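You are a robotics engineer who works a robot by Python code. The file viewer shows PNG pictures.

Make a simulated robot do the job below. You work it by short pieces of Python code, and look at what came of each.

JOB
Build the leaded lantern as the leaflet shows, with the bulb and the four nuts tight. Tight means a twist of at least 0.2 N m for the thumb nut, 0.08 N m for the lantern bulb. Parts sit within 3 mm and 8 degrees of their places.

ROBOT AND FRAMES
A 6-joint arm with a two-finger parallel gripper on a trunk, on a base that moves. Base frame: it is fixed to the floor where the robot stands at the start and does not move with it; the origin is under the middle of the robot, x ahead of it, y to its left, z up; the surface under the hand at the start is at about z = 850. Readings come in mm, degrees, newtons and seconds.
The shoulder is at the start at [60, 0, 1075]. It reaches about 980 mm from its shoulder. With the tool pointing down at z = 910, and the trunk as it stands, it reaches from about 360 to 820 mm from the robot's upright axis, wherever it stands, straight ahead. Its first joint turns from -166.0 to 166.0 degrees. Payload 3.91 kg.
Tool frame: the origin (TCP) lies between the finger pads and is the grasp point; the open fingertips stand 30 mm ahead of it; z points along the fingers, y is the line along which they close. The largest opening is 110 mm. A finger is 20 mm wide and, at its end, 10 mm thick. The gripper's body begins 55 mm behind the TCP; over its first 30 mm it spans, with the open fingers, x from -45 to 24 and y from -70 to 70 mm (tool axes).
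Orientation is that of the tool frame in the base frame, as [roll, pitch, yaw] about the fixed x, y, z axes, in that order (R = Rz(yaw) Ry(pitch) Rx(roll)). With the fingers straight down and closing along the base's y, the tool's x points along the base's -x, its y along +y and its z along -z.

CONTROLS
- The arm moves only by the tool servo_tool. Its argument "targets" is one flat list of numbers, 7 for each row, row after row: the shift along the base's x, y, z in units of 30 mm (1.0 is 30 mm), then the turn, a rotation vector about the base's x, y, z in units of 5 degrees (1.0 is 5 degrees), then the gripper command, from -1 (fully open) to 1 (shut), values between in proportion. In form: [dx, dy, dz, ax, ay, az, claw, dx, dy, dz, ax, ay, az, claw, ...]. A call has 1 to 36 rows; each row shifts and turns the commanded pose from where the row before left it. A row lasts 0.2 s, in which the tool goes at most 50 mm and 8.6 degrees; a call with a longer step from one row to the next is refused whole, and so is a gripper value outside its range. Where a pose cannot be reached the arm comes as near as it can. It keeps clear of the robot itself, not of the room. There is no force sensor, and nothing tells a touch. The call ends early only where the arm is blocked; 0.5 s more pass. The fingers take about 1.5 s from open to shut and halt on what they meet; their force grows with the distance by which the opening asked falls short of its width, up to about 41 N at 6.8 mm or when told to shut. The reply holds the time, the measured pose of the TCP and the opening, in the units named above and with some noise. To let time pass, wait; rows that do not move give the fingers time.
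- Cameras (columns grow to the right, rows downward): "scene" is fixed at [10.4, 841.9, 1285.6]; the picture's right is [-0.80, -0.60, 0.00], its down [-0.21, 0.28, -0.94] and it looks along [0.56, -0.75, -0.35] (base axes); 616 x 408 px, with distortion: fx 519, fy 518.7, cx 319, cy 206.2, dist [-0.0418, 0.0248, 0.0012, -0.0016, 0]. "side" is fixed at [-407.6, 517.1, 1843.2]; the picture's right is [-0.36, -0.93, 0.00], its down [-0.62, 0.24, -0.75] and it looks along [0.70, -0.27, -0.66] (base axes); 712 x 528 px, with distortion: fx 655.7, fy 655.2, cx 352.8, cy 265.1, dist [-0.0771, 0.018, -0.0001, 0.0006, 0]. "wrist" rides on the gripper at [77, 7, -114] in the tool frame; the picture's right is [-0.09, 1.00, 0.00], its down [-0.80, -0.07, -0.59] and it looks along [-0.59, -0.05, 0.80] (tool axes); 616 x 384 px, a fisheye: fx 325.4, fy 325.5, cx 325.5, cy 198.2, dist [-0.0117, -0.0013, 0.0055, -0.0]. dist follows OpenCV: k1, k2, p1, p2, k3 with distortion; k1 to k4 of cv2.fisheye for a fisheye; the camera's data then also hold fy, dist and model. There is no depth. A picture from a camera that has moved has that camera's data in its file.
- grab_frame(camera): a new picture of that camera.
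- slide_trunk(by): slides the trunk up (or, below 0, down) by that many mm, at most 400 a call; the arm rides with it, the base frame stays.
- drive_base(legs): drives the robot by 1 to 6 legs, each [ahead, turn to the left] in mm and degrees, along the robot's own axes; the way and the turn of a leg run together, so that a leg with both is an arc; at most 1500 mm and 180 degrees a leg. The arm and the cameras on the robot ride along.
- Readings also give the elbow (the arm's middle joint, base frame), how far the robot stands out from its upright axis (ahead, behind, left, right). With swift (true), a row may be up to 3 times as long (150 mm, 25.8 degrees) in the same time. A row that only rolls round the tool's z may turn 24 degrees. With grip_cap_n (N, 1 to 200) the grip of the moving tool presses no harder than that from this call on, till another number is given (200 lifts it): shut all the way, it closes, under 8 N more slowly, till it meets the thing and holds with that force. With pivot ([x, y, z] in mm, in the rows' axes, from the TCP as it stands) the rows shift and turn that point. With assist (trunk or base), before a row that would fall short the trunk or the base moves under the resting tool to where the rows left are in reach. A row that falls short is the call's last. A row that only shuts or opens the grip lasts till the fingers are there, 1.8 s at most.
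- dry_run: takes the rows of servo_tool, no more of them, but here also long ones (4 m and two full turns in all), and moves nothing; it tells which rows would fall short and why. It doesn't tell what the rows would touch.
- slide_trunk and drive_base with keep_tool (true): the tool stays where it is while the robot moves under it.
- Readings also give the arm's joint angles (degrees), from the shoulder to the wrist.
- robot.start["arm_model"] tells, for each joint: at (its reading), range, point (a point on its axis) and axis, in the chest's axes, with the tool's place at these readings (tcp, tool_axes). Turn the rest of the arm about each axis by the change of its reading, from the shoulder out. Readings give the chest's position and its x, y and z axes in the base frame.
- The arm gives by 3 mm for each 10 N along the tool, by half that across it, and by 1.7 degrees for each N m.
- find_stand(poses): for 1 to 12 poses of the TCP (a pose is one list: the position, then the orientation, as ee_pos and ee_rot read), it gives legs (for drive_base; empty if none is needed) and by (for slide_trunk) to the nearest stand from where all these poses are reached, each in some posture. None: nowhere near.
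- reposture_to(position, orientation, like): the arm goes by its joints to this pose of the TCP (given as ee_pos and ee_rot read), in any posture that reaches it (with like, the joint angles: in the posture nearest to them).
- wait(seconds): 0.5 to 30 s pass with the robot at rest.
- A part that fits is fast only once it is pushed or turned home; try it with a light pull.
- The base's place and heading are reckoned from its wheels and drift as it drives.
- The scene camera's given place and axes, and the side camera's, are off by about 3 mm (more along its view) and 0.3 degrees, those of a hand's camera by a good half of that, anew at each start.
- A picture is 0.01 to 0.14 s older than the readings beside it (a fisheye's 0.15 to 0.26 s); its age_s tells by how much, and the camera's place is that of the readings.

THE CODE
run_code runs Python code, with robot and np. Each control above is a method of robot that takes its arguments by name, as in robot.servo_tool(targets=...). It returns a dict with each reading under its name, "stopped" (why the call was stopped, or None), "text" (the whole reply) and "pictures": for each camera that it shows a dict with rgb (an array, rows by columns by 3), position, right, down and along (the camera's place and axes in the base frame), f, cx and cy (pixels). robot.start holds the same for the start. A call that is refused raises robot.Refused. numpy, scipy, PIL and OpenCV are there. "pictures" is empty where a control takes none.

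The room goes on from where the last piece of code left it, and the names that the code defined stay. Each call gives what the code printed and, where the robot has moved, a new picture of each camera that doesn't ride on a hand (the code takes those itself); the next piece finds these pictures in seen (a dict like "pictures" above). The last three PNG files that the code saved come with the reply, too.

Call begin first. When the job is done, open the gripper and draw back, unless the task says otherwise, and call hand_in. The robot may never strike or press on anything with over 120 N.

Request:
begin()

```text
The code runs in /workdir/runs/start0.
time: 0.0
ee_pos: [414.5, 115.0, 1150.9]
ee_rot: [179.9, 0.0, -180.0]
gripper_width: 110.1
joint angles: [-18.0, -2.6, 0.0, 117.2, 0.0, 65.4, 18.0]
elbow: [79.3, 6.7, 1477.9]
trunk travel left (down, up): [-500.0, 110.0]
robot x, y, heading: [0.8, 1.6, -0.1]
stands out: [465.0, 260.0, 263.0, 263.0]
chest position: [-0.1, 0.0, 1076.0]
chest axes: [[1.0, 0.0, 0.0], [0.0, 1.0, 0.0], [0.0, 0.0, 1.0]]
at 0 s; pictures: scene, side
```

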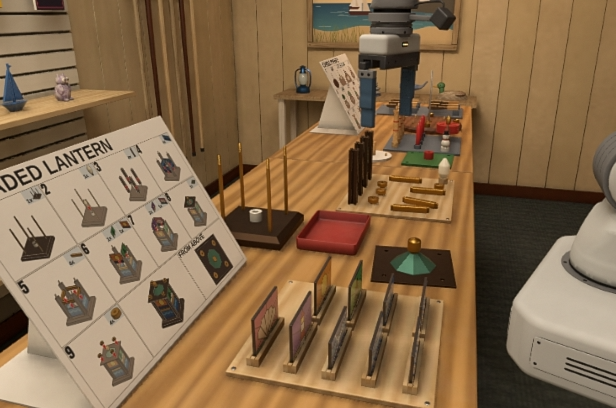

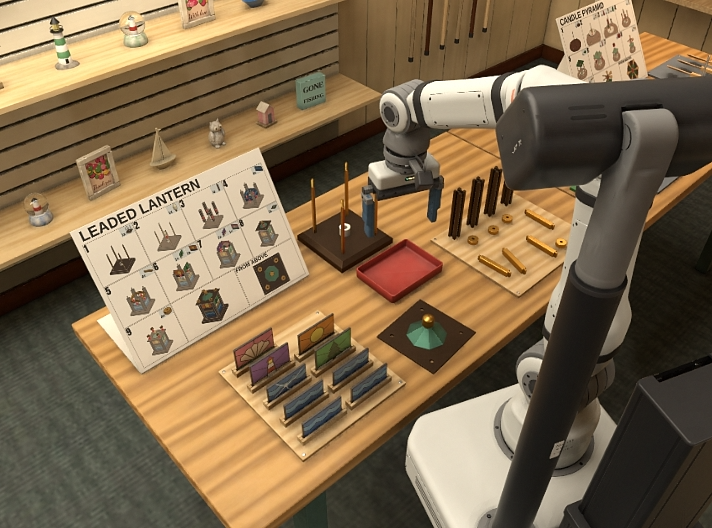

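```python
import numpy as np, cv2, json, time
from PIL import Image
print({k:v for k,v in robot.start.items() if k not in('pictures',)})
for k,p in robot.start['pictures'].items():
    print(k,{a:b for a,b in p.items() if a!='rgb'})
r=robot.grab_frame(camera='wrist')
p=r['pictures']['wrist']
print({a:b for a,b in p.items() if a!='rgb'}); print(r['text'])
Image.fromarray(p['rgb']).resize((1232,768),Image.LANCZOS).save('w.png')
s=robot.start['pictures']['scene']['rgb']
Image.fromarray(s[100:408,0:260]).resize((1040,1232),Image.LANCZOS).save('a.png')
s=robot.start['pictures']['side']['rgb']
Image.fromarray(s[140:380,60:320]).resize((1300,1200),Image.LANCZOS).save('b.png')
```

```text
{'stopped': None, 'text': 'time: 0.0\nee_pos: [414.5, 115.0, 1150.9]\nee_rot: [179.9, 0.0, -180.0]\ngripper_width: 110.1\njoint angles: [-18.0, -2.6, 0.0, 117.2, 0.0, 65.4, 18.0]\nelbow: [79.3, 6.7, 1477.9]\ntrunk travel left (down, up): [-500.0, 110.0]\nrobot x, y, heading: [0.8, 1.6, -0.1]\nstands out: [465.0, 260.0, 263.0, 263.0]\nchest position: [-0.1, 0.0, 1076.0]\nchest axes: [[1.0, 0.0, 0.0], [0.0, 1.0, 0.0], [0.0, 0.0, 1.0]]', 'time': 0.0, 'ee_pos': [414.5, 115.0, 1150.9], 'ee_rot': [179.9, 0.0, -180.0], 'gripper_width': 110.1, 'joint angles': [-18.0, -2.6, 0.0, 117.2, 0.0, 65.4, 18.0], 'elbow': [79.3, 6.7, 1477.9], 'trunk travel left (down, up)': [-500.0, 110.0], 'robot x, y, heading': [0.8, 1.6, -0.1], 'stands out': [465.0, 260.0, 263.0, 263.0], 'chest position': [-0.1, 0.0, 1076.0], 'chest axes': [[1.0, 0.0, 0.0], [0.0, 1.0, 0.0], [0.0, 0.0, 1.0]], 'arm_model': {'at': [-17.95, -2.58, 0.0, 117.2, 0.0, 65.37, 17.96], 'range': [[-164.0, 164.0], [-84.0, 118.0], [0.0, 0.0], [2.0, 147.0], [-164.0, 164.0], [-115.0, 115.0], [-172.0, 172.0]], 'point': [[60.0, 0.0, -159.8], [59.9, 0.0, 0.2],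 [54.8, -1.7, 120.0], [78.8, 6.1, 401.5], [196.1, 44.1, 386.5], [413.7, 114.6, 281.6], [413.7, 114.6, 211.6]], 'axis': [[0.0, 0.0, -1.0], [-0.3082, 0.9513, 0.0], [0.0, 0.0, 0.0], [-0.3082, 0.9513, 0.0], [0.8648, 0.2802, -0.4167], [-0.3082, 0.9513, 0.0], [0.0001, 0.0, -1.0]], 'slides': [False, False, False, False, False, False, False], 'tcp': [413.7, 114.6, 76.6], 'tool_axes': [[-1.0, 0.0001, -0.0001], [0.0001, 1.0, 0.0], [0.0001, 0.0, -1.0]]}}
scene {'position': array([  10.4,  841.9, 1285.6]), 'right': array([-0.8035, -0.5953,  0.    ]), 'down': array([-0.2097,  0.283 , -0.9359]), 'along': array([ 0.5571, -0.752 , -0.3523]), 'f': 519.0, 'cx': 319.0, 'cy': 206.2, 'fy': 518.7, 'dist': array([-0.0418,  0.0248,  0.0012, -0.0016,  0.    ]), 'model': 'radial', 'age_s': 0.034}
wrist {'position': array([ 337.3,  121.1, 1266. ]), 'right': array([ 0.0873,  0.9962, -0.    ]), 'down': array([ 0.8006, -0.0701,  0.5951]), 'along': array([ 0.5929, -0.0519, -0.8036]), 'f': 325.4, 'cx': 325.5, 'cy': 198.2, 'fy': 325.5, 'dist': array([-0.0117, -0.0013,  0.0055, -0.    ]), 'model': 'fisheye', 'age_s': 0.154}
side {'position': array([-407.6,  517.1, 1843.2]), 'right': array([-0.3578, -0.9338,  0.    ]), 'down': array([-0.6199,  0.2376, -0.7478]), 'along': array([ 0.6983, -0.2676, -0.6639]), 'f': 655.7, 'cx': 352.8, 'cy': 265.1, 'fy': 655.2, 'dist': array([-0.0771,  0.018 , -0.0001,  0.0006,  0.    ]), 'model': 'radial', 'age_s': 0.04}
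{'position': array([ 337.3,  121.1, 1266. ]), 'right': array([ 0.0873,  0.9962, -0.    ]), 'down': array([ 0.8006, -0.0701,  0.5951]), 'along': array([ 0.5929, -0.0519, -0.8036]), 'f': 325.4, 'cx': 325.5, 'cy': 198.2, 'fy': 325.5, 'dist': array([-0.0117, -0.0013,  0.0055, -0.    ]), 'model': 'fisheye', 'age_s': 0.154}
taken
at 0 s; pictures: w.png, a.png, b.png
```

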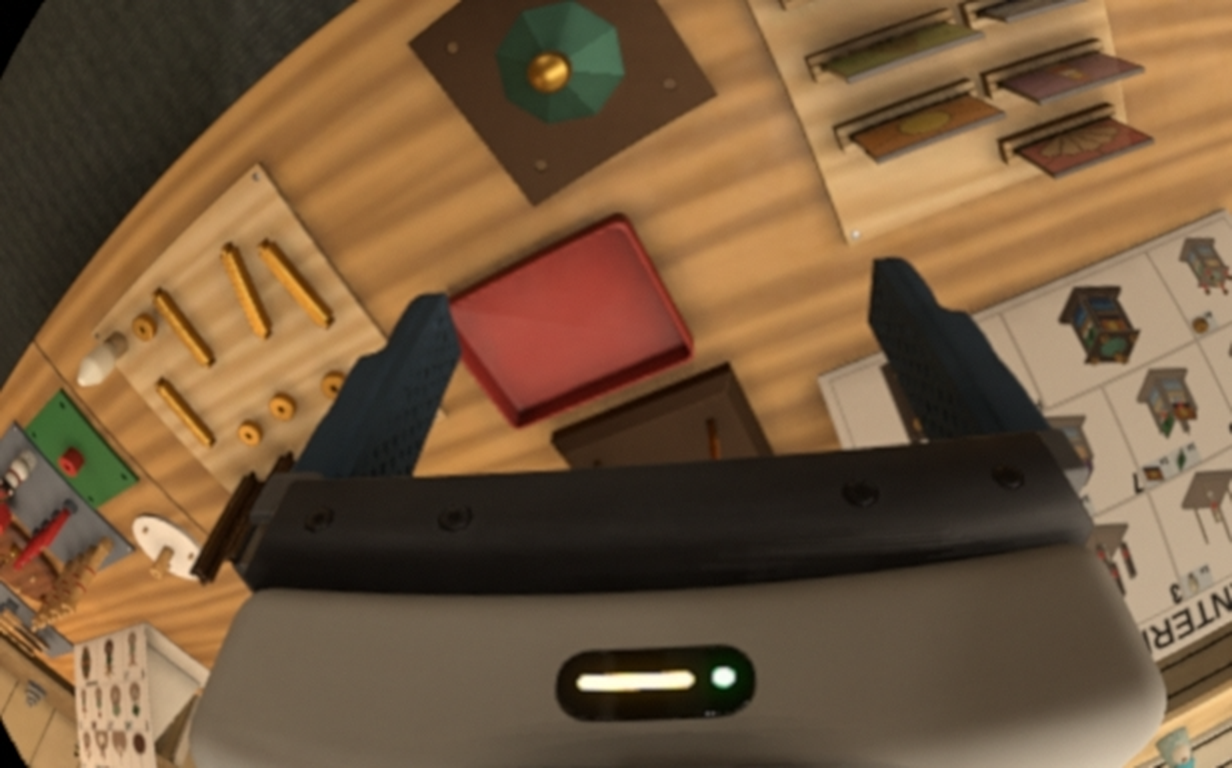

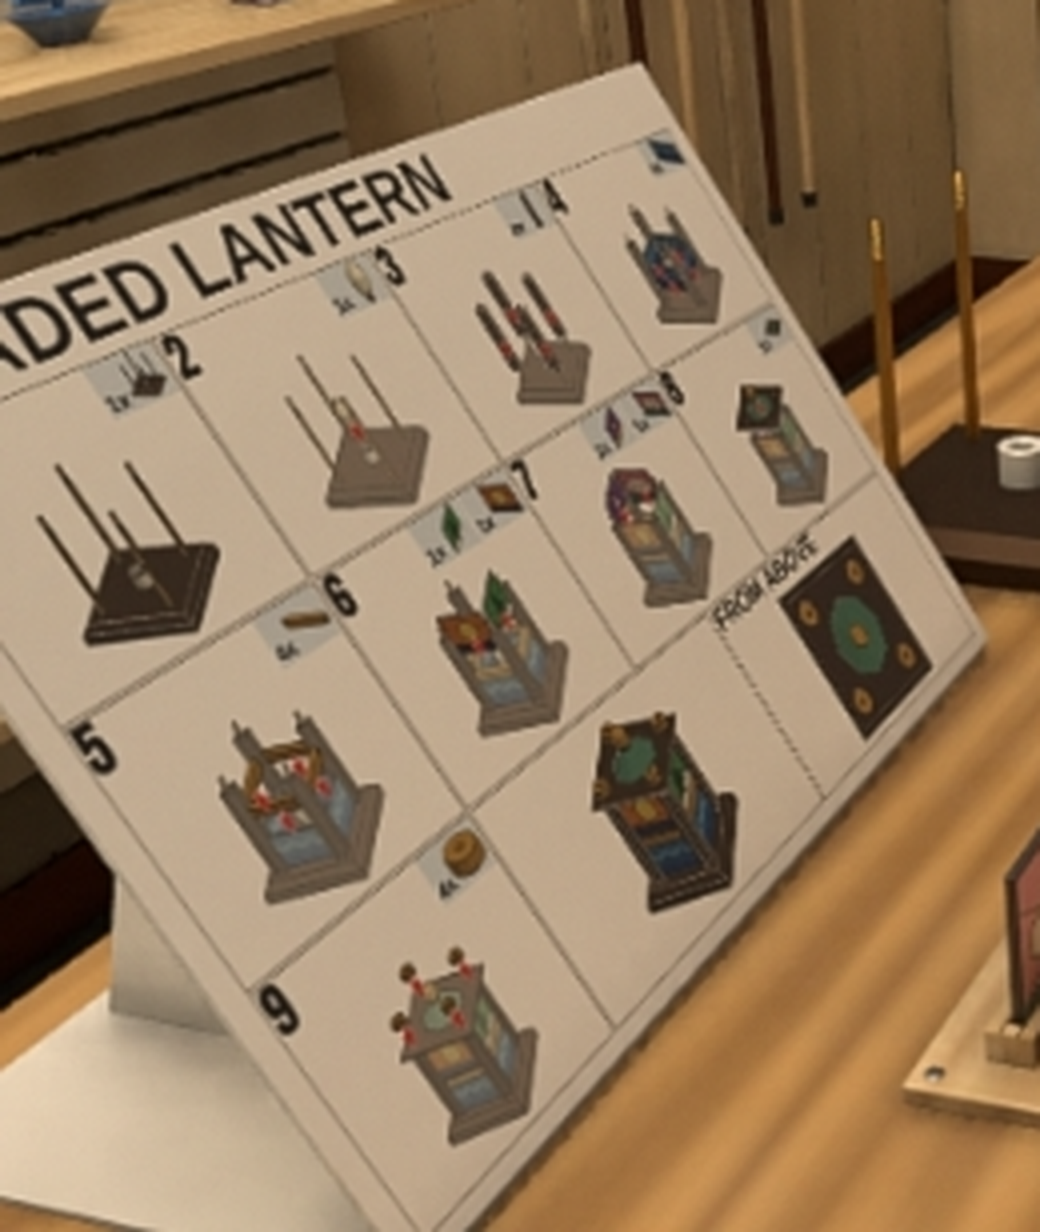

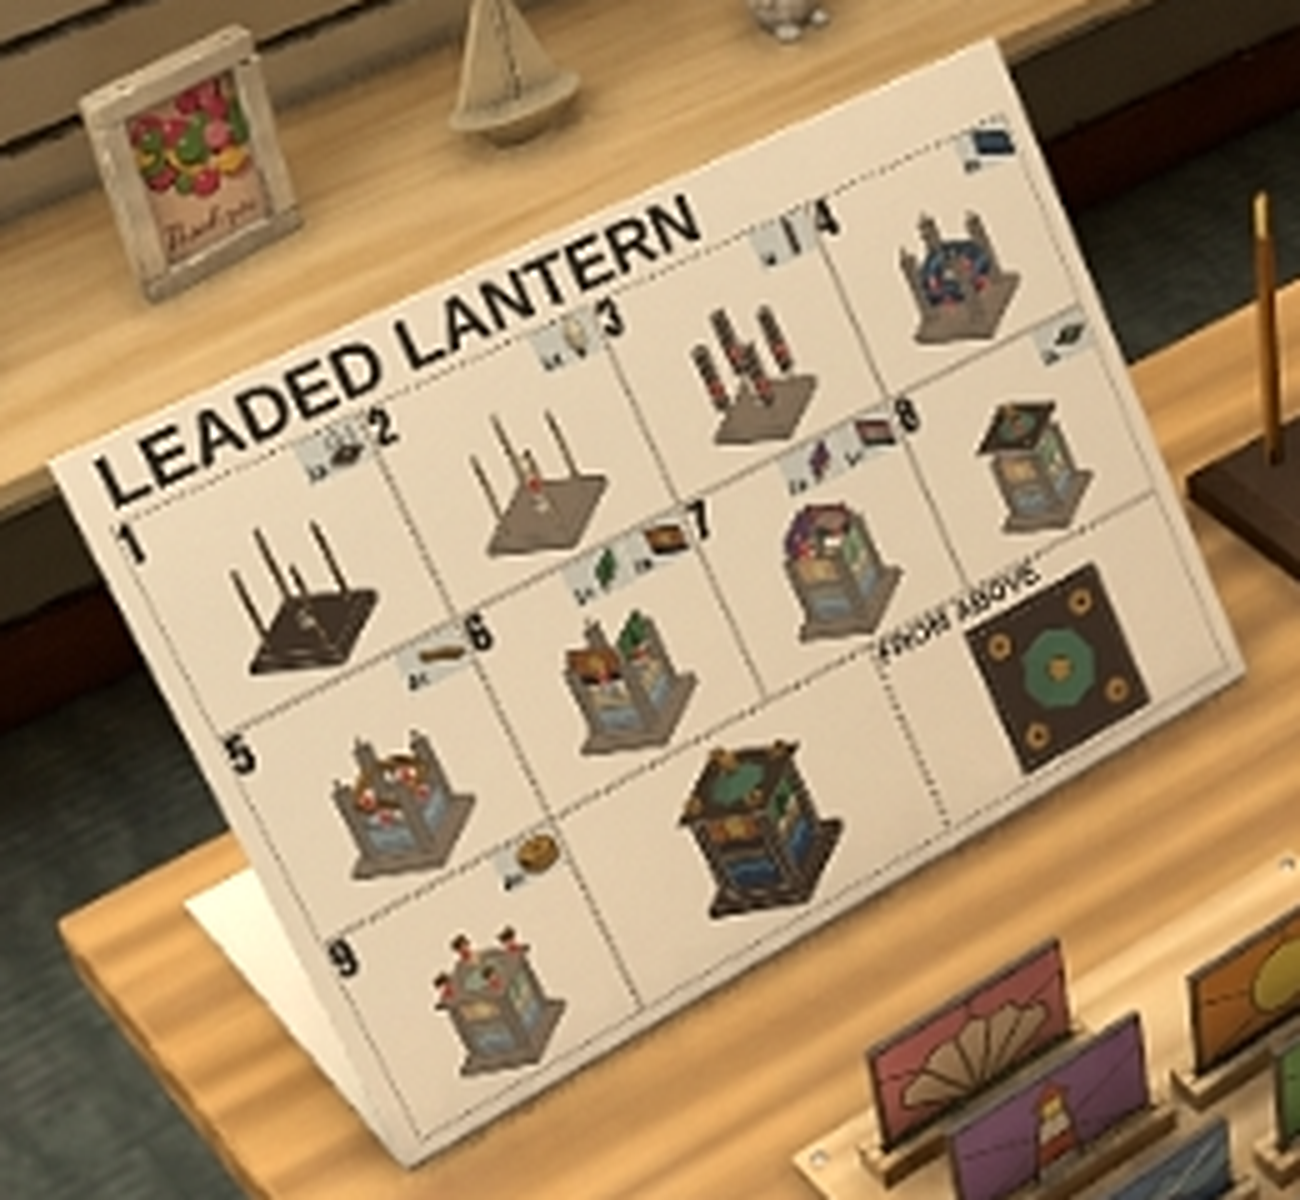

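```python
lib = r'''
import numpy as np, cv2, time
from PIL import Image, ImageDraw
from scipy.spatial.transform import Rotation as Rot
from scipy.optimize import least_squares
def Rm(rpy): return Rot.from_euler('xyz',rpy,degrees=True).as_matrix()
def rpy(R): return Rot.from_matrix(R).as_euler('xyz',degrees=True)
def Rz(a): return Rot.from_euler('z',a,degrees=True).as_matrix()
def Ry(a): return Rot.from_euler('y',a,degrees=True).as_matrix()
def Rx(a): return Rot.from_euler('x',a,degrees=True).as_matrix()
R0=np.diag([-1.,1,-1])
def camR(p):
    M=np.array([p['right'],p['down'],p['along']],float)
    u,s,vt=np.linalg.svd(M); return u@vt
def proj(p,X):
    X=np.atleast_2d(np.array(X,float)); c=(X-p['position'])@camR(p).T
    d=p['dist']
    if p['model']=='fisheye':
        r=np.hypot(c[:,0],c[:,1])+1e-12; th=np.arctan2(r,c[:,2])
        td=th*(1+d[0]*th**2+d[1]*th**4+d[2]*th**6+d[3]*th**8)
        x=c[:,0]/r*td;y=c[:,1]/r*td
    else:
        a=c[:,0]/c[:,2];b=c[:,1]/c[:,2];r2=a*a+b*b
        k=1+d[0]*r2+d[1]*r2**2+d[4]*r2**3
        x=a*k+2*d[2]*a*b+d[3]*(r2+2*a*a);y=b*k+d[2]*(r2+2*b*b)+2*d[3]*a*b
    return np.stack([x*p['f']+p['cx'],y*p['fy']+p['cy']],1)
def ray(p,uv):
    uv=np.atleast_2d(np.array(uv,float)); d=p['dist']
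    x=(uv[:,0]-p['cx'])/p['f'];y=(uv[:,1]-p['cy'])/p['fy']
    if p['model']=='fisheye':
        td=np.hypot(x,y)+1e-12;th=td.copy()
        for i in range(12): th=td/(1+d[0]*th**2+d[1]*th**4+d[2]*th**6+d[3]*th**8)
        c=np.stack([x/td*np.sin(th),y/td*np.sin(th),np.cos(th)],1)
    else:
        a=x.copy();b=y.copy()
        for i in range(15):
            r2=a*a+b*b;k=1+d[0]*r2+d[1]*r2**2+d[4]*r2**3
            a,b=(x-2*d[2]*a*b-d[3]*(r2+2*a*a))/k,(y-d[2]*(r2+2*b*b)-2*d[3]*a*b)/k
        c=np.stack([a,b,np.ones_like(a)],1);c/=np.linalg.norm(c,axis=1)[:,None]
    return c@camR(p)
def onz(p,uv,z):
    d=ray(p,uv);o=np.array(p['position']);t=(z-o[2])/d[:,2];return o+d*t[:,None]
def tri(obs):
    A=np.zeros((3,3));b=np.zeros(3)
    for p,uv in obs:
        d=ray(p,uv)[0];M=np.eye(3)-np.outer(d,d);A+=M;b+=M@p['position']
    X=np.linalg.solve(A,b)
    return X,[np.round(proj(p,X)[0]-uv,1) for p,uv in obs]
def plane_view(p,o,u,v,w,h,s):
    # picture of plane: centre o, right u, down v, size w,h mm, s px/mm
    W=int(w*s);H=int(h*s)
    a,b=np.meshgrid((np.arange(W)-W/2)/s,(np.arange(H)-H/2)/s)
    X=np.array(o,float)+a.reshape(-1,1)*np.array(u,float)+b.reshape(-1,1)*np.array(v,float)
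    uv=proj(p,X).astype(np.float32)
    return cv2.remap(p['rgb'],uv[:,0].reshape(H,W),uv[:,1].reshape(H,W),cv2.INTER_CUBIC)
def crop(p,x0,y0,x1,y1,s,name=None,grid=0,gam=1.0,pts=None):
    a=p['rgb'] if isinstance(p,dict) else p
    a=(255*(a/255.)**gam).astype(np.uint8)
    im=Image.fromarray(a[y0:y1,x0:x1]).resize(((x1-x0)*s,(y1-y0)*s),Image.BICUBIC)
    d=ImageDraw.Draw(im)
    if grid:
        for x in range((x0//grid+1)*grid,x1,grid):
            X=(x-x0+.5)*s;d.line([X,0,X,8],fill=(0,255,255));d.text((X+2,8),str(x),fill=(0,255,255))
            for y in range((y0//grid+1)*grid,y1,grid):
                Y=(y-y0+.5)*s;d.ellipse([X-1,Y-1,X+1,Y+1],fill=(0,255,255))
        for y in range((y0//grid+1)*grid,y1,grid):
            Y=(y-y0+.5)*s;d.line([0,Y,8,Y],fill=(0,255,255));d.text((10,Y-5),str(y),fill=(0,255,255))
    if pts is not None:
        for u,v in pts:
            X=(u-x0+.5)*s;Y=(v-y0+.5)*s;d.ellipse([X-1.5,Y-1.5,X+1.5,Y+1.5],fill=(0,255,0))
    if name: im.save(name)
    return im
'''
open('lib.py','w').write(lib); exec(lib)
np.set_printoptions(precision=2,suppress=True,linewidth=160)
SC0=robot.start['pictures']['scene'];SI0=robot.start['pictures']['side'];W0=robot.start['pictures']['wrist']
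crop(SC0,200,120,480,408,4,'a.png',20,0.8)
crop(SI0,210,150,580,470,4,'b.png',20,0.8)
print(tri([(SC0,(160.3,116)),(SI0,(259,148))]))
print(tri([(SC0,(246.5,259.5)),(SI0,(309,275))]))
print(onz(SI0,[(142,373),(309,275)],850))
```

```text
(array([ 780.9 ,  274.27, 1112.34]), [array([0.1, 0.1]), array([-0.1, -0.1])])
(array([639.95, 220.65, 850.34]), [array([-0.2, -0.2]), array([0.1, 0.2])])
[[488.67 612.06 850.  ]
 [640.98 220.57 850.  ]]
at 0 s; pictures: a.png, b.png
```

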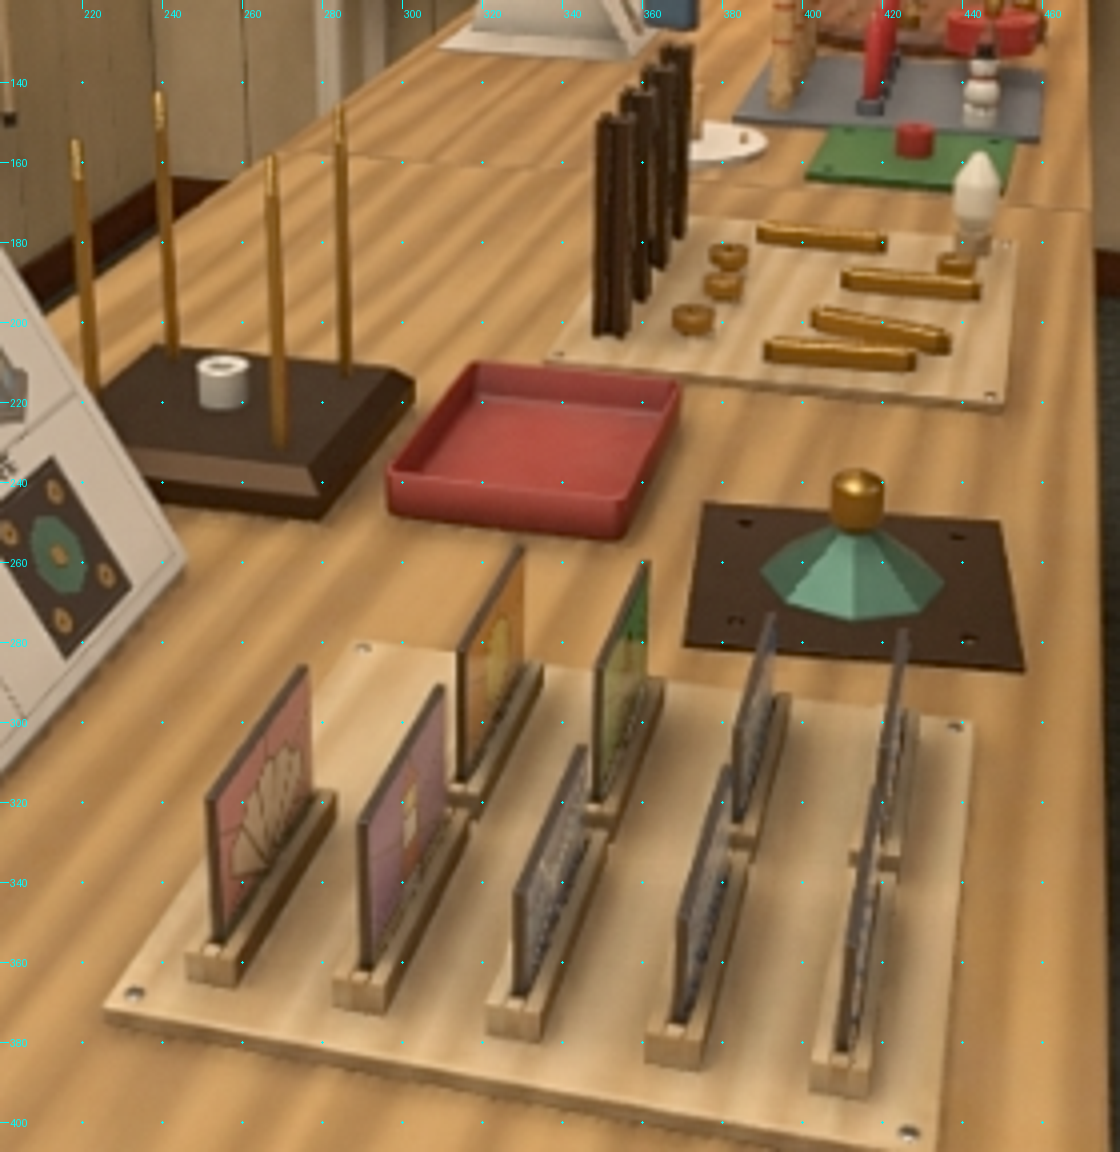

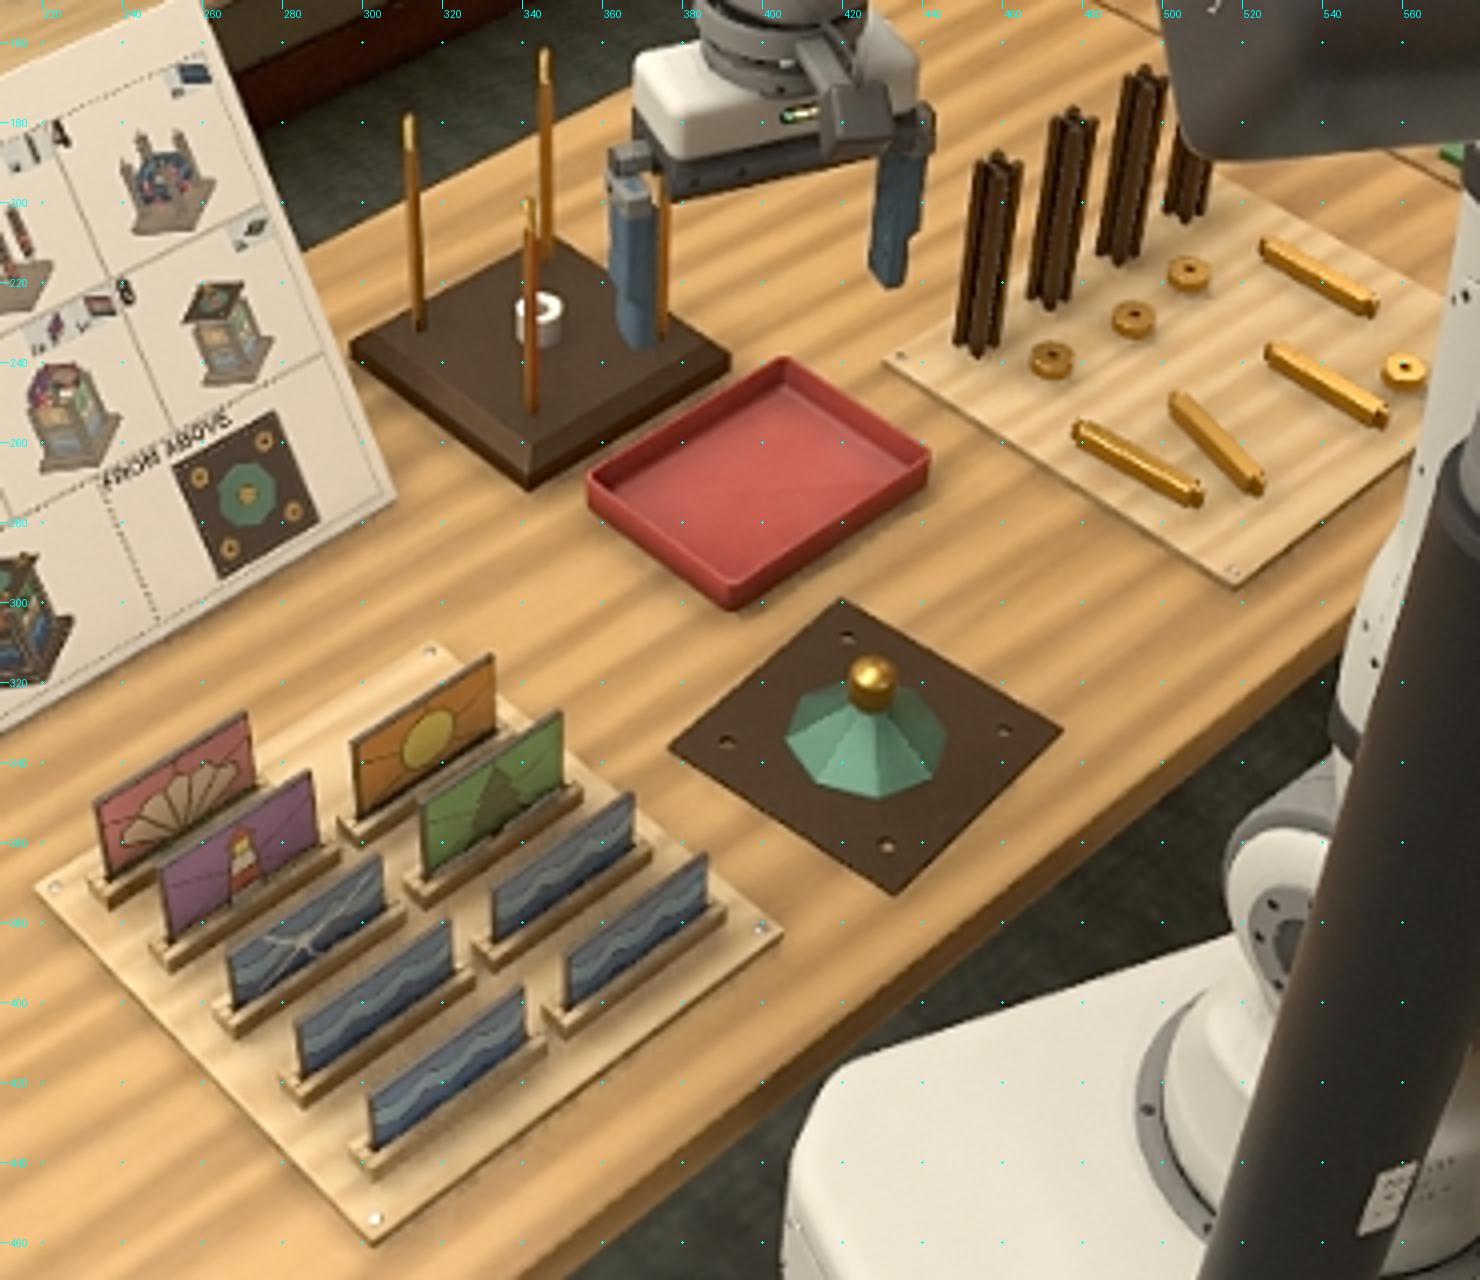

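```python
def topview(p,c,w,h,s,z,name=None,grid=50,gam=0.85):
    a=plane_view(p,[c[0],c[1],z],[0,-1,0],[-1,0,0],w,h,s)
    a=(255*(a/255.)**gam).astype(np.uint8)
    im=Image.fromarray(a);d=ImageDraw.Draw(im)
    if grid:
        for x in range(int(np.ceil((c[0]-h/2)/grid))*grid,int(c[0]+h/2),grid):
            V=(c[0]-x)*s+im.size[1]/2;d.text((2,V-5),str(x),fill=(0,255,255))
            for y in range(int(np.ceil((c[1]-w/2)/grid))*grid,int(c[1]+w/2),grid):
                U=(c[1]-y)*s+im.size[0]/2;d.ellipse([U-1.5,V-1.5,U+1.5,V+1.5],fill=(0,255,255))
        for y in range(int(np.ceil((c[1]-w/2)/grid))*grid,int(c[1]+w/2),grid):
            U=(c[1]-y)*s+im.size[0]/2;d.text((U-8,2),str(y),fill=(0,255,255))
    if name: im.save(name)
    return im
topview(SI0,(480,150),1150,750,1.2,850,'a.png')
for nm,a,b in [('rodL',(218.5,154.7),(311.5,178.5)),('rodFar',(239.2,142.5),(345.5,161.5)),('rodNear',(267.3,158.5),(341.7,199)),('knob',(413.7,243),(427.3,319.5)),('sock',(255,211),(344,226)),('basecorner',(279,248.8),(341.5,271.5))]:
    print(nm,tri([(SC0,a),(SI0,b)]))
```

```text
rodL (array([ 754.89,  168.7 , 1023.88]), [array([-0.5, -0.5]), array([0.4, 0.5])])
rodFar (array([ 791.55,   74.68, 1024.66]), [array([-0.5, -0.4]), array([0.3, 0.5])])
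rodNear (array([ 658.9 ,  133.05, 1023.74]), [array([-0.4, -0.4]), array([0.3, 0.4])])
knob (array([381.76,  55.04, 894.76]), [array([-0.7, -0.7]), array([0.3, 0.8])])
sock (array([726.44, 103.71, 892.33]), [array([-0.6, -0.5]), array([0.4, 0.6])])
basecorner (array([622.68, 148.79, 850.9 ]), [array([-0.6, -0.6]), array([0.3, 0.6])])
at 0 s; pictures: a.png
```

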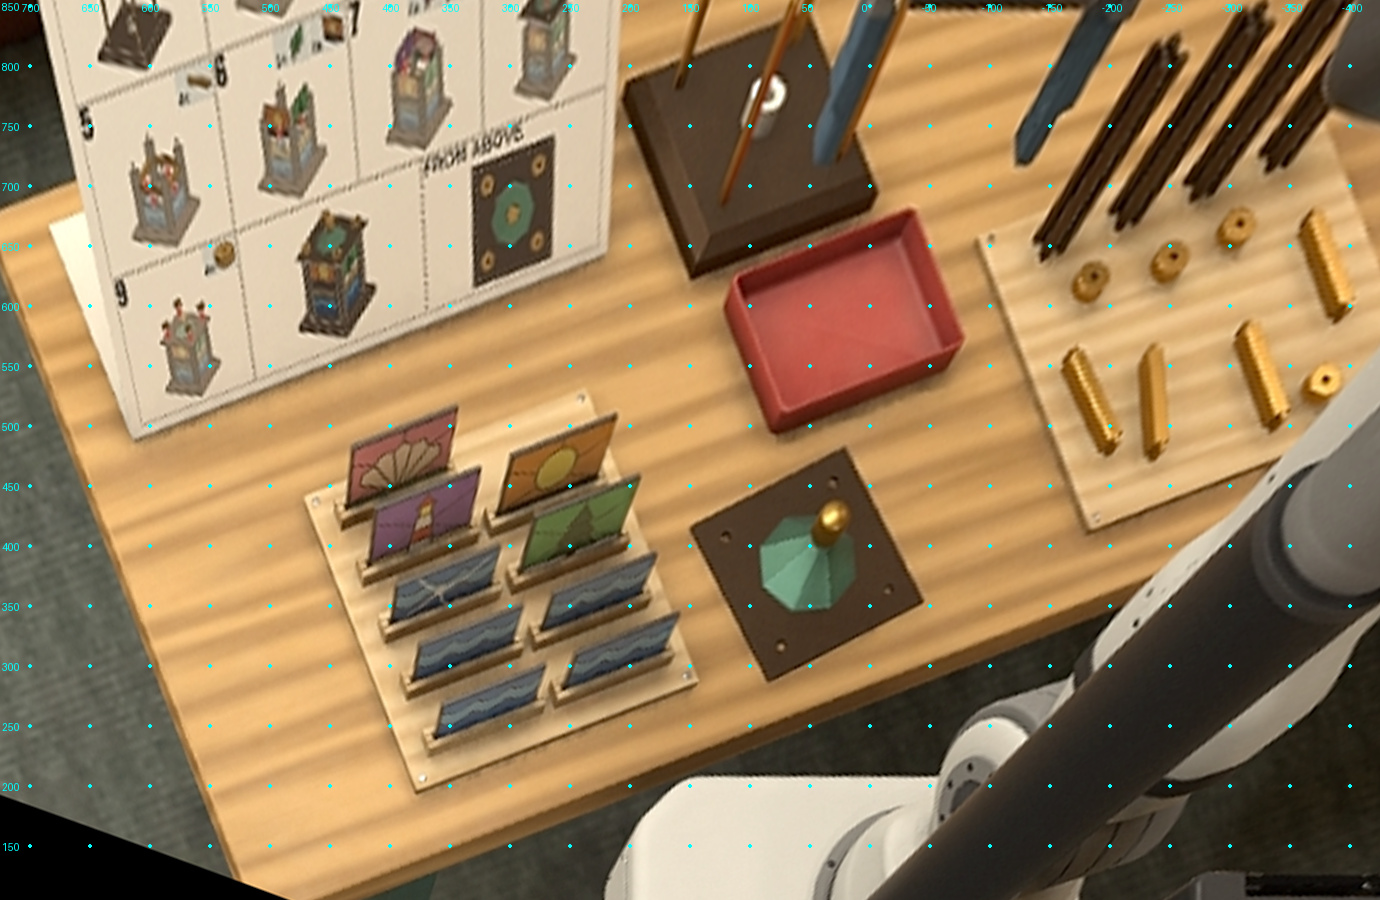

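```python
lib2=r'''
class S: pass
st=S()
def gcmd(w): return float(np.clip(1-2*w/110.,-1,1))
def upd(r):
    st.r=r; st.p=np.array(r['ee_pos'],float); st.R=Rm(r['ee_rot']); st.w=r['gripper_width']; st.q=r['joint angles']
    return r
def rows_to(p0,Ra,p1,Rb,g,step=30,astep=7,n=None):
    dp=np.array(p1,float)-p0; rv=Rot.from_matrix(Rb@Ra.T).as_rotvec(degrees=True)
    if n is None: n=max(1,int(np.ceil(max(np.linalg.norm(dp)/step,np.linalg.norm(rv)/astep)-1e-9)))
    return [list(dp/n/30)+list(rv/n/5)+[g] for i in range(n)]
def send(rows,**kw):
    for i in range(0,len(rows),36):
        ch=rows[i:i+36]
        r=robot.servo_tool(targets=[float(x) for row in ch for x in row],**kw); upd(r)
        for row in ch:
            st.cp=st.cp+np.array(row[:3])*30; st.cR=Rot.from_rotvec(np.array(row[3:6])*5,degrees=True).as_matrix()@st.cR
        st.g=ch[-1][6]
        if r['stopped']:
            print('STOPPED',r['stopped'],r['text']); st.cp=st.p.copy(); st.cR=st.R.copy(); raise RuntimeError('stopped')
    return r
def err():
    return st.p-st.cp, Rot.from_matrix(st.R@st.cR.T).as_rotvec(degrees=True)
def show(t=''):
    e,a=err(); print(t,'p',st.p,'e',e,'a',a,'w',st.w,'q',np.round(st.q).astype(int),'t',st.r['time'])
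def go(p=None,R=None,w=None,step=30,astep=7,v=False,**kw):
    p=st.cp if p is None else np.array(p,float); R=st.cR if R is None else R
    g=st.g if w is None else gcmd(w)
    r=send(rows_to(st.cp,st.cR,p,R,g,step,astep),**kw)
    if v: show()
    return r
def dry(wps):
    rows=[];p0=st.cp;Ra=st.cR
    for p,R in wps:
        rows+=rows_to(p0,Ra,p,R,st.g,150,30);p0=np.array(p,float);Ra=R
    return robot.dry_run(targets=[float(x) for row in rows for x in row])['text']
PICS={}
def snap(name=None,cam='wrist',settle=0.0):
    if settle: upd(robot.wait(seconds=max(.5,settle)))
    p=robot.grab_frame(camera=cam)['pictures'][cam]; p=dict(p)
    p['tp']=st.p.copy();p['tR']=st.R.copy();p['cp']=st.cp.copy();p['cR']=st.cR.copy();p['w']=st.w;p['q']=st.q
    if name: PICS[name]=p
    return p
def big(p,name,s=2,gam=0.85): return crop(p,0,0,p['rgb'].shape[1],p['rgb'].shape[0],s,name,0,gam)
CAMT=np.array([77,7,-114.])
'''
open('lib2.py','w').write(lib2); exec(lib2)
upd(robot.start); st.cp=st.p.copy(); st.cR=R0.copy(); st.g=-1
TH=21.2
U=np.array([np.cos(np.radians(TH)),np.sin(np.radians(TH)),0]);V=np.array([-U[1],U[0],0]);Z=np.array([0,0,1.])
Lup=0.497*U+0.868*Z; Ln=-0.868*U+0.497*Z; Lc=np.array([565,416.3,850])+151*Lup
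RL=Rz(TH)@Ry(-40)@R0
def leafpose(a,b,d): return Lc-a*V+b*Lup+d*Ln-RL@CAMT
print(leafpose(0,0,260))
print(dry([(leafpose(0,0,260)+[0,0,60],RL),(leafpose(0,0,260),RL),(leafpose(130,70,210),RL),(leafpose(-130,70,210),RL),(leafpose(-130,-70,210),RL),(leafpose(130,-70,210),RL)]))
go(leafpose(0,0,260)+[0,0,60],RL,v=True)
go(leafpose(0,0,260),v=True)
p=snap('L0',settle=.5);show();print(st.r['text']);big(p,'a.png')
Image.fromarray(plane_view(p,Lc,-V,-Lup,440,320,3)).save('b.png')
```

```text
[ 550.4   403.13 1072.45]
every row is in reach
 p [ 550.1  404.1 1134.7] e [-0.3   0.97  2.25] a [0.03 0.34 0.23] w 110.1 q [-44  20   0  99 -32  27  47] t 2.7
 p [ 549.9  402.5 1073.4] e [-0.5  -0.63  0.95] a [0.18 0.39 0.26] w 110.1 q [-44  24   0 104 -44  20  60] t 3.6
 p [ 550.2  402.8 1073.7] e [-0.2  -0.33  1.25] a [0.11 0.36 0.19] w 110.1 q [-44  24   0 104 -44  20  60] t 4.1
time: 4.1
ee_pos: [550.2, 402.8, 1073.7]
ee_rot: [179.7, 39.7, -158.8]
gripper_width: 110.1
joint angles: [-43.9, 23.6, 0.0, 103.9, -44.0, 20.4, 59.9]
elbow: [198.8, 133.7, 1425.5]
trunk travel left (down, up): [-500.0, 110.0]
robot x, y, heading: [0.8, 1.6, -0.1]
stands out: [598.0, 260.0, 474.0, 263.0]
chest position: [-0.1, 0.1, 1076.0]
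chest axes: [[1.0, 0.0, -0.0001], [0.0, 1.0, -0.0001], [0.0001, 0.0001, 1.0]]
at 4 s; pictures: scene, side, a.png, b.png
```

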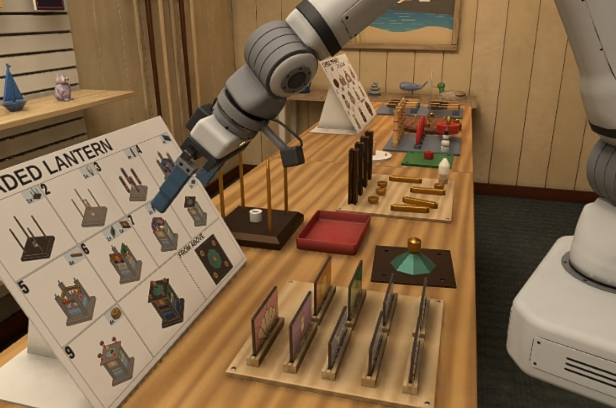

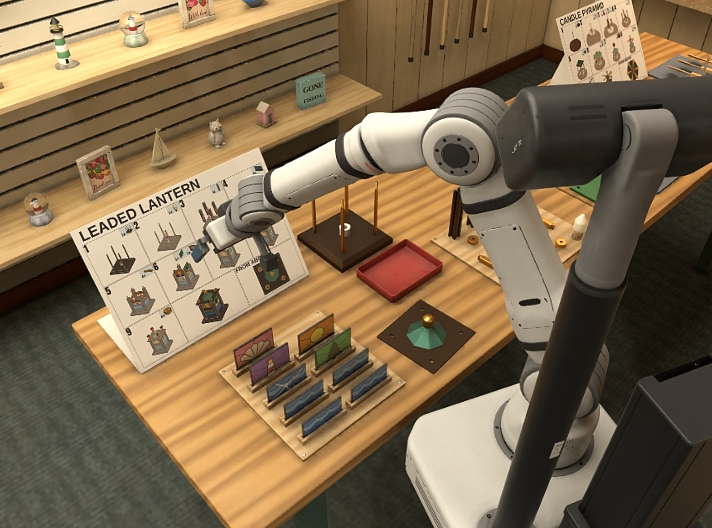

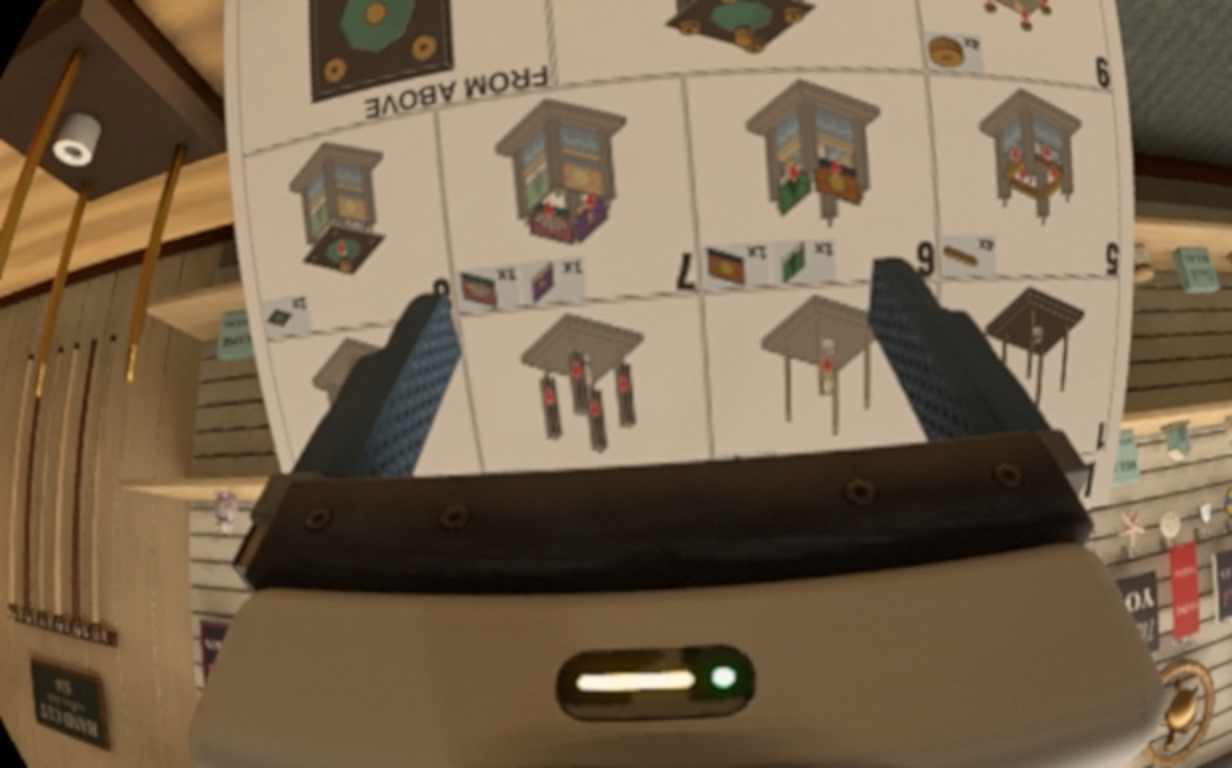

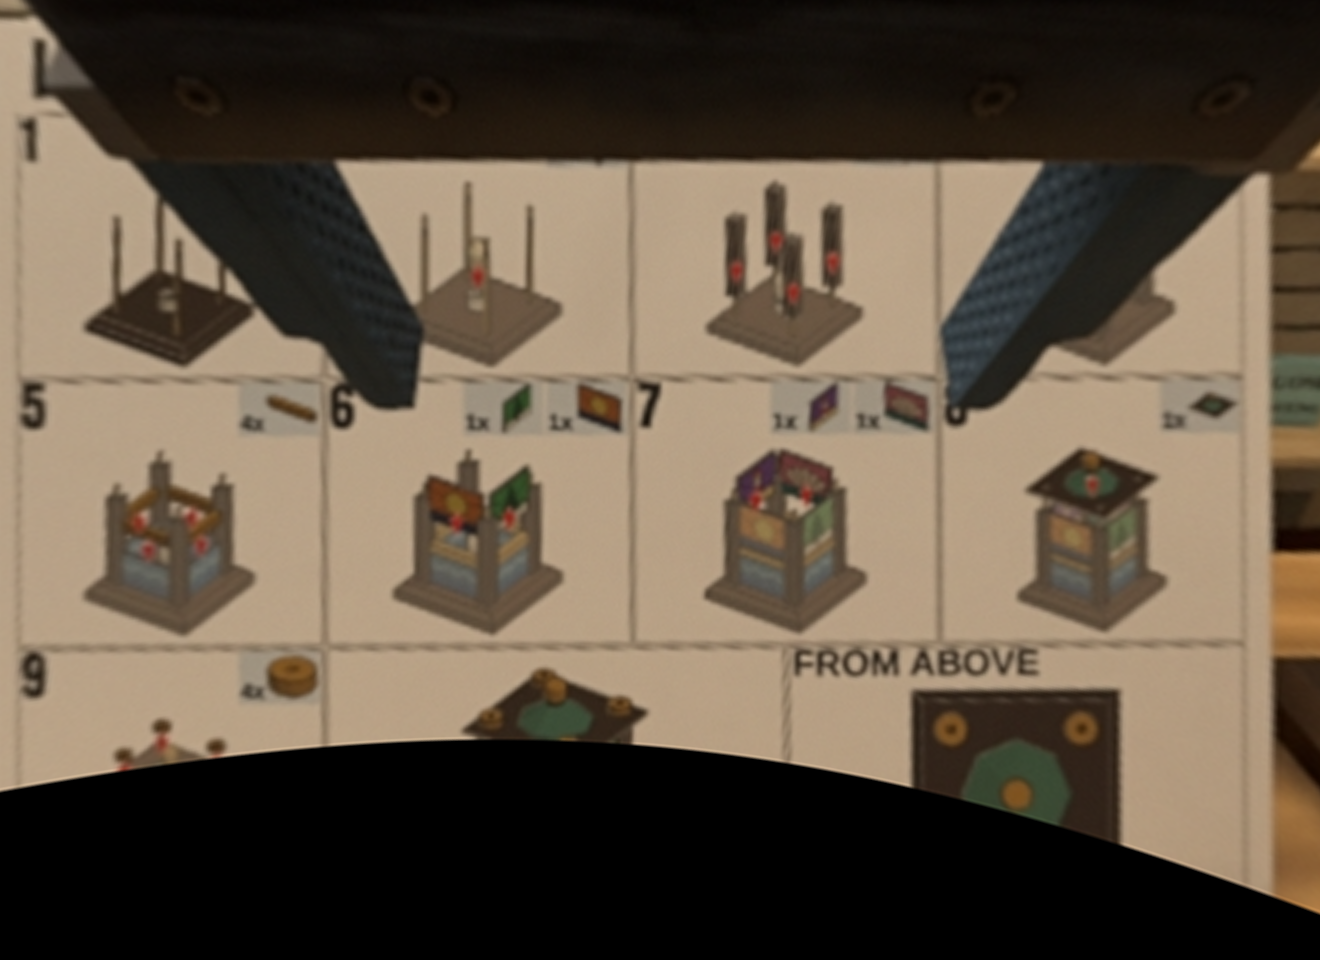

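```python
def leafshot(nm,a,b,d,w=230,h=130):
    go(leafpose(a,b,d))
    p=snap(nm,settle=.5);show()
    im=plane_view(p,Lc-a*V+b*Lup,-V,-Lup,w,h,6)
    return (255*(im/255.)**.8).astype(np.uint8)
i1=leafshot('L1',-100,70,200)
i2=leafshot('L2',100,70,200)
i3=leafshot('L3',100,-15,200)
i4=leafshot('L4',-70,-15,200)
Image.fromarray(np.vstack([i1,i2])).save('a.png')
Image.fromarray(np.vstack([i4,i3])).save('b.png')
print(dry([(leafpose(-60,-90,200),RL)]))
```

```text
p [ 594.2  528.9 1104.7] e [-1.03  1.12  1.31] a [0.21 0.08 0.09] w 110.1 q [-49  38   0  74 -31  35  49] t 6.0
 p [ 668.1  341.8 1104.3] e [0.54 0.49 0.91] a [0.21 0.08 0.09] w 110.1 q [-31  29   0  90 -16  22  23] t 8.4
 p [ 626.8  324.1 1028.1] e [-1.37 -1.94 -1.51] a [0.21 0.08 0.09] w 110.1 q [-32  29   0 104 -40  10  47] t 10.0
 p [ 566.1  483.7 1030. ] e [-0.6  -0.83  0.39] a [-0.04  0.09 -0.  ] w 110.1 q [-49  35   0  92 -48  24  67] t 12.1
every row is in reach
at 12 s; pictures: scene, side, a.png, b.png
```

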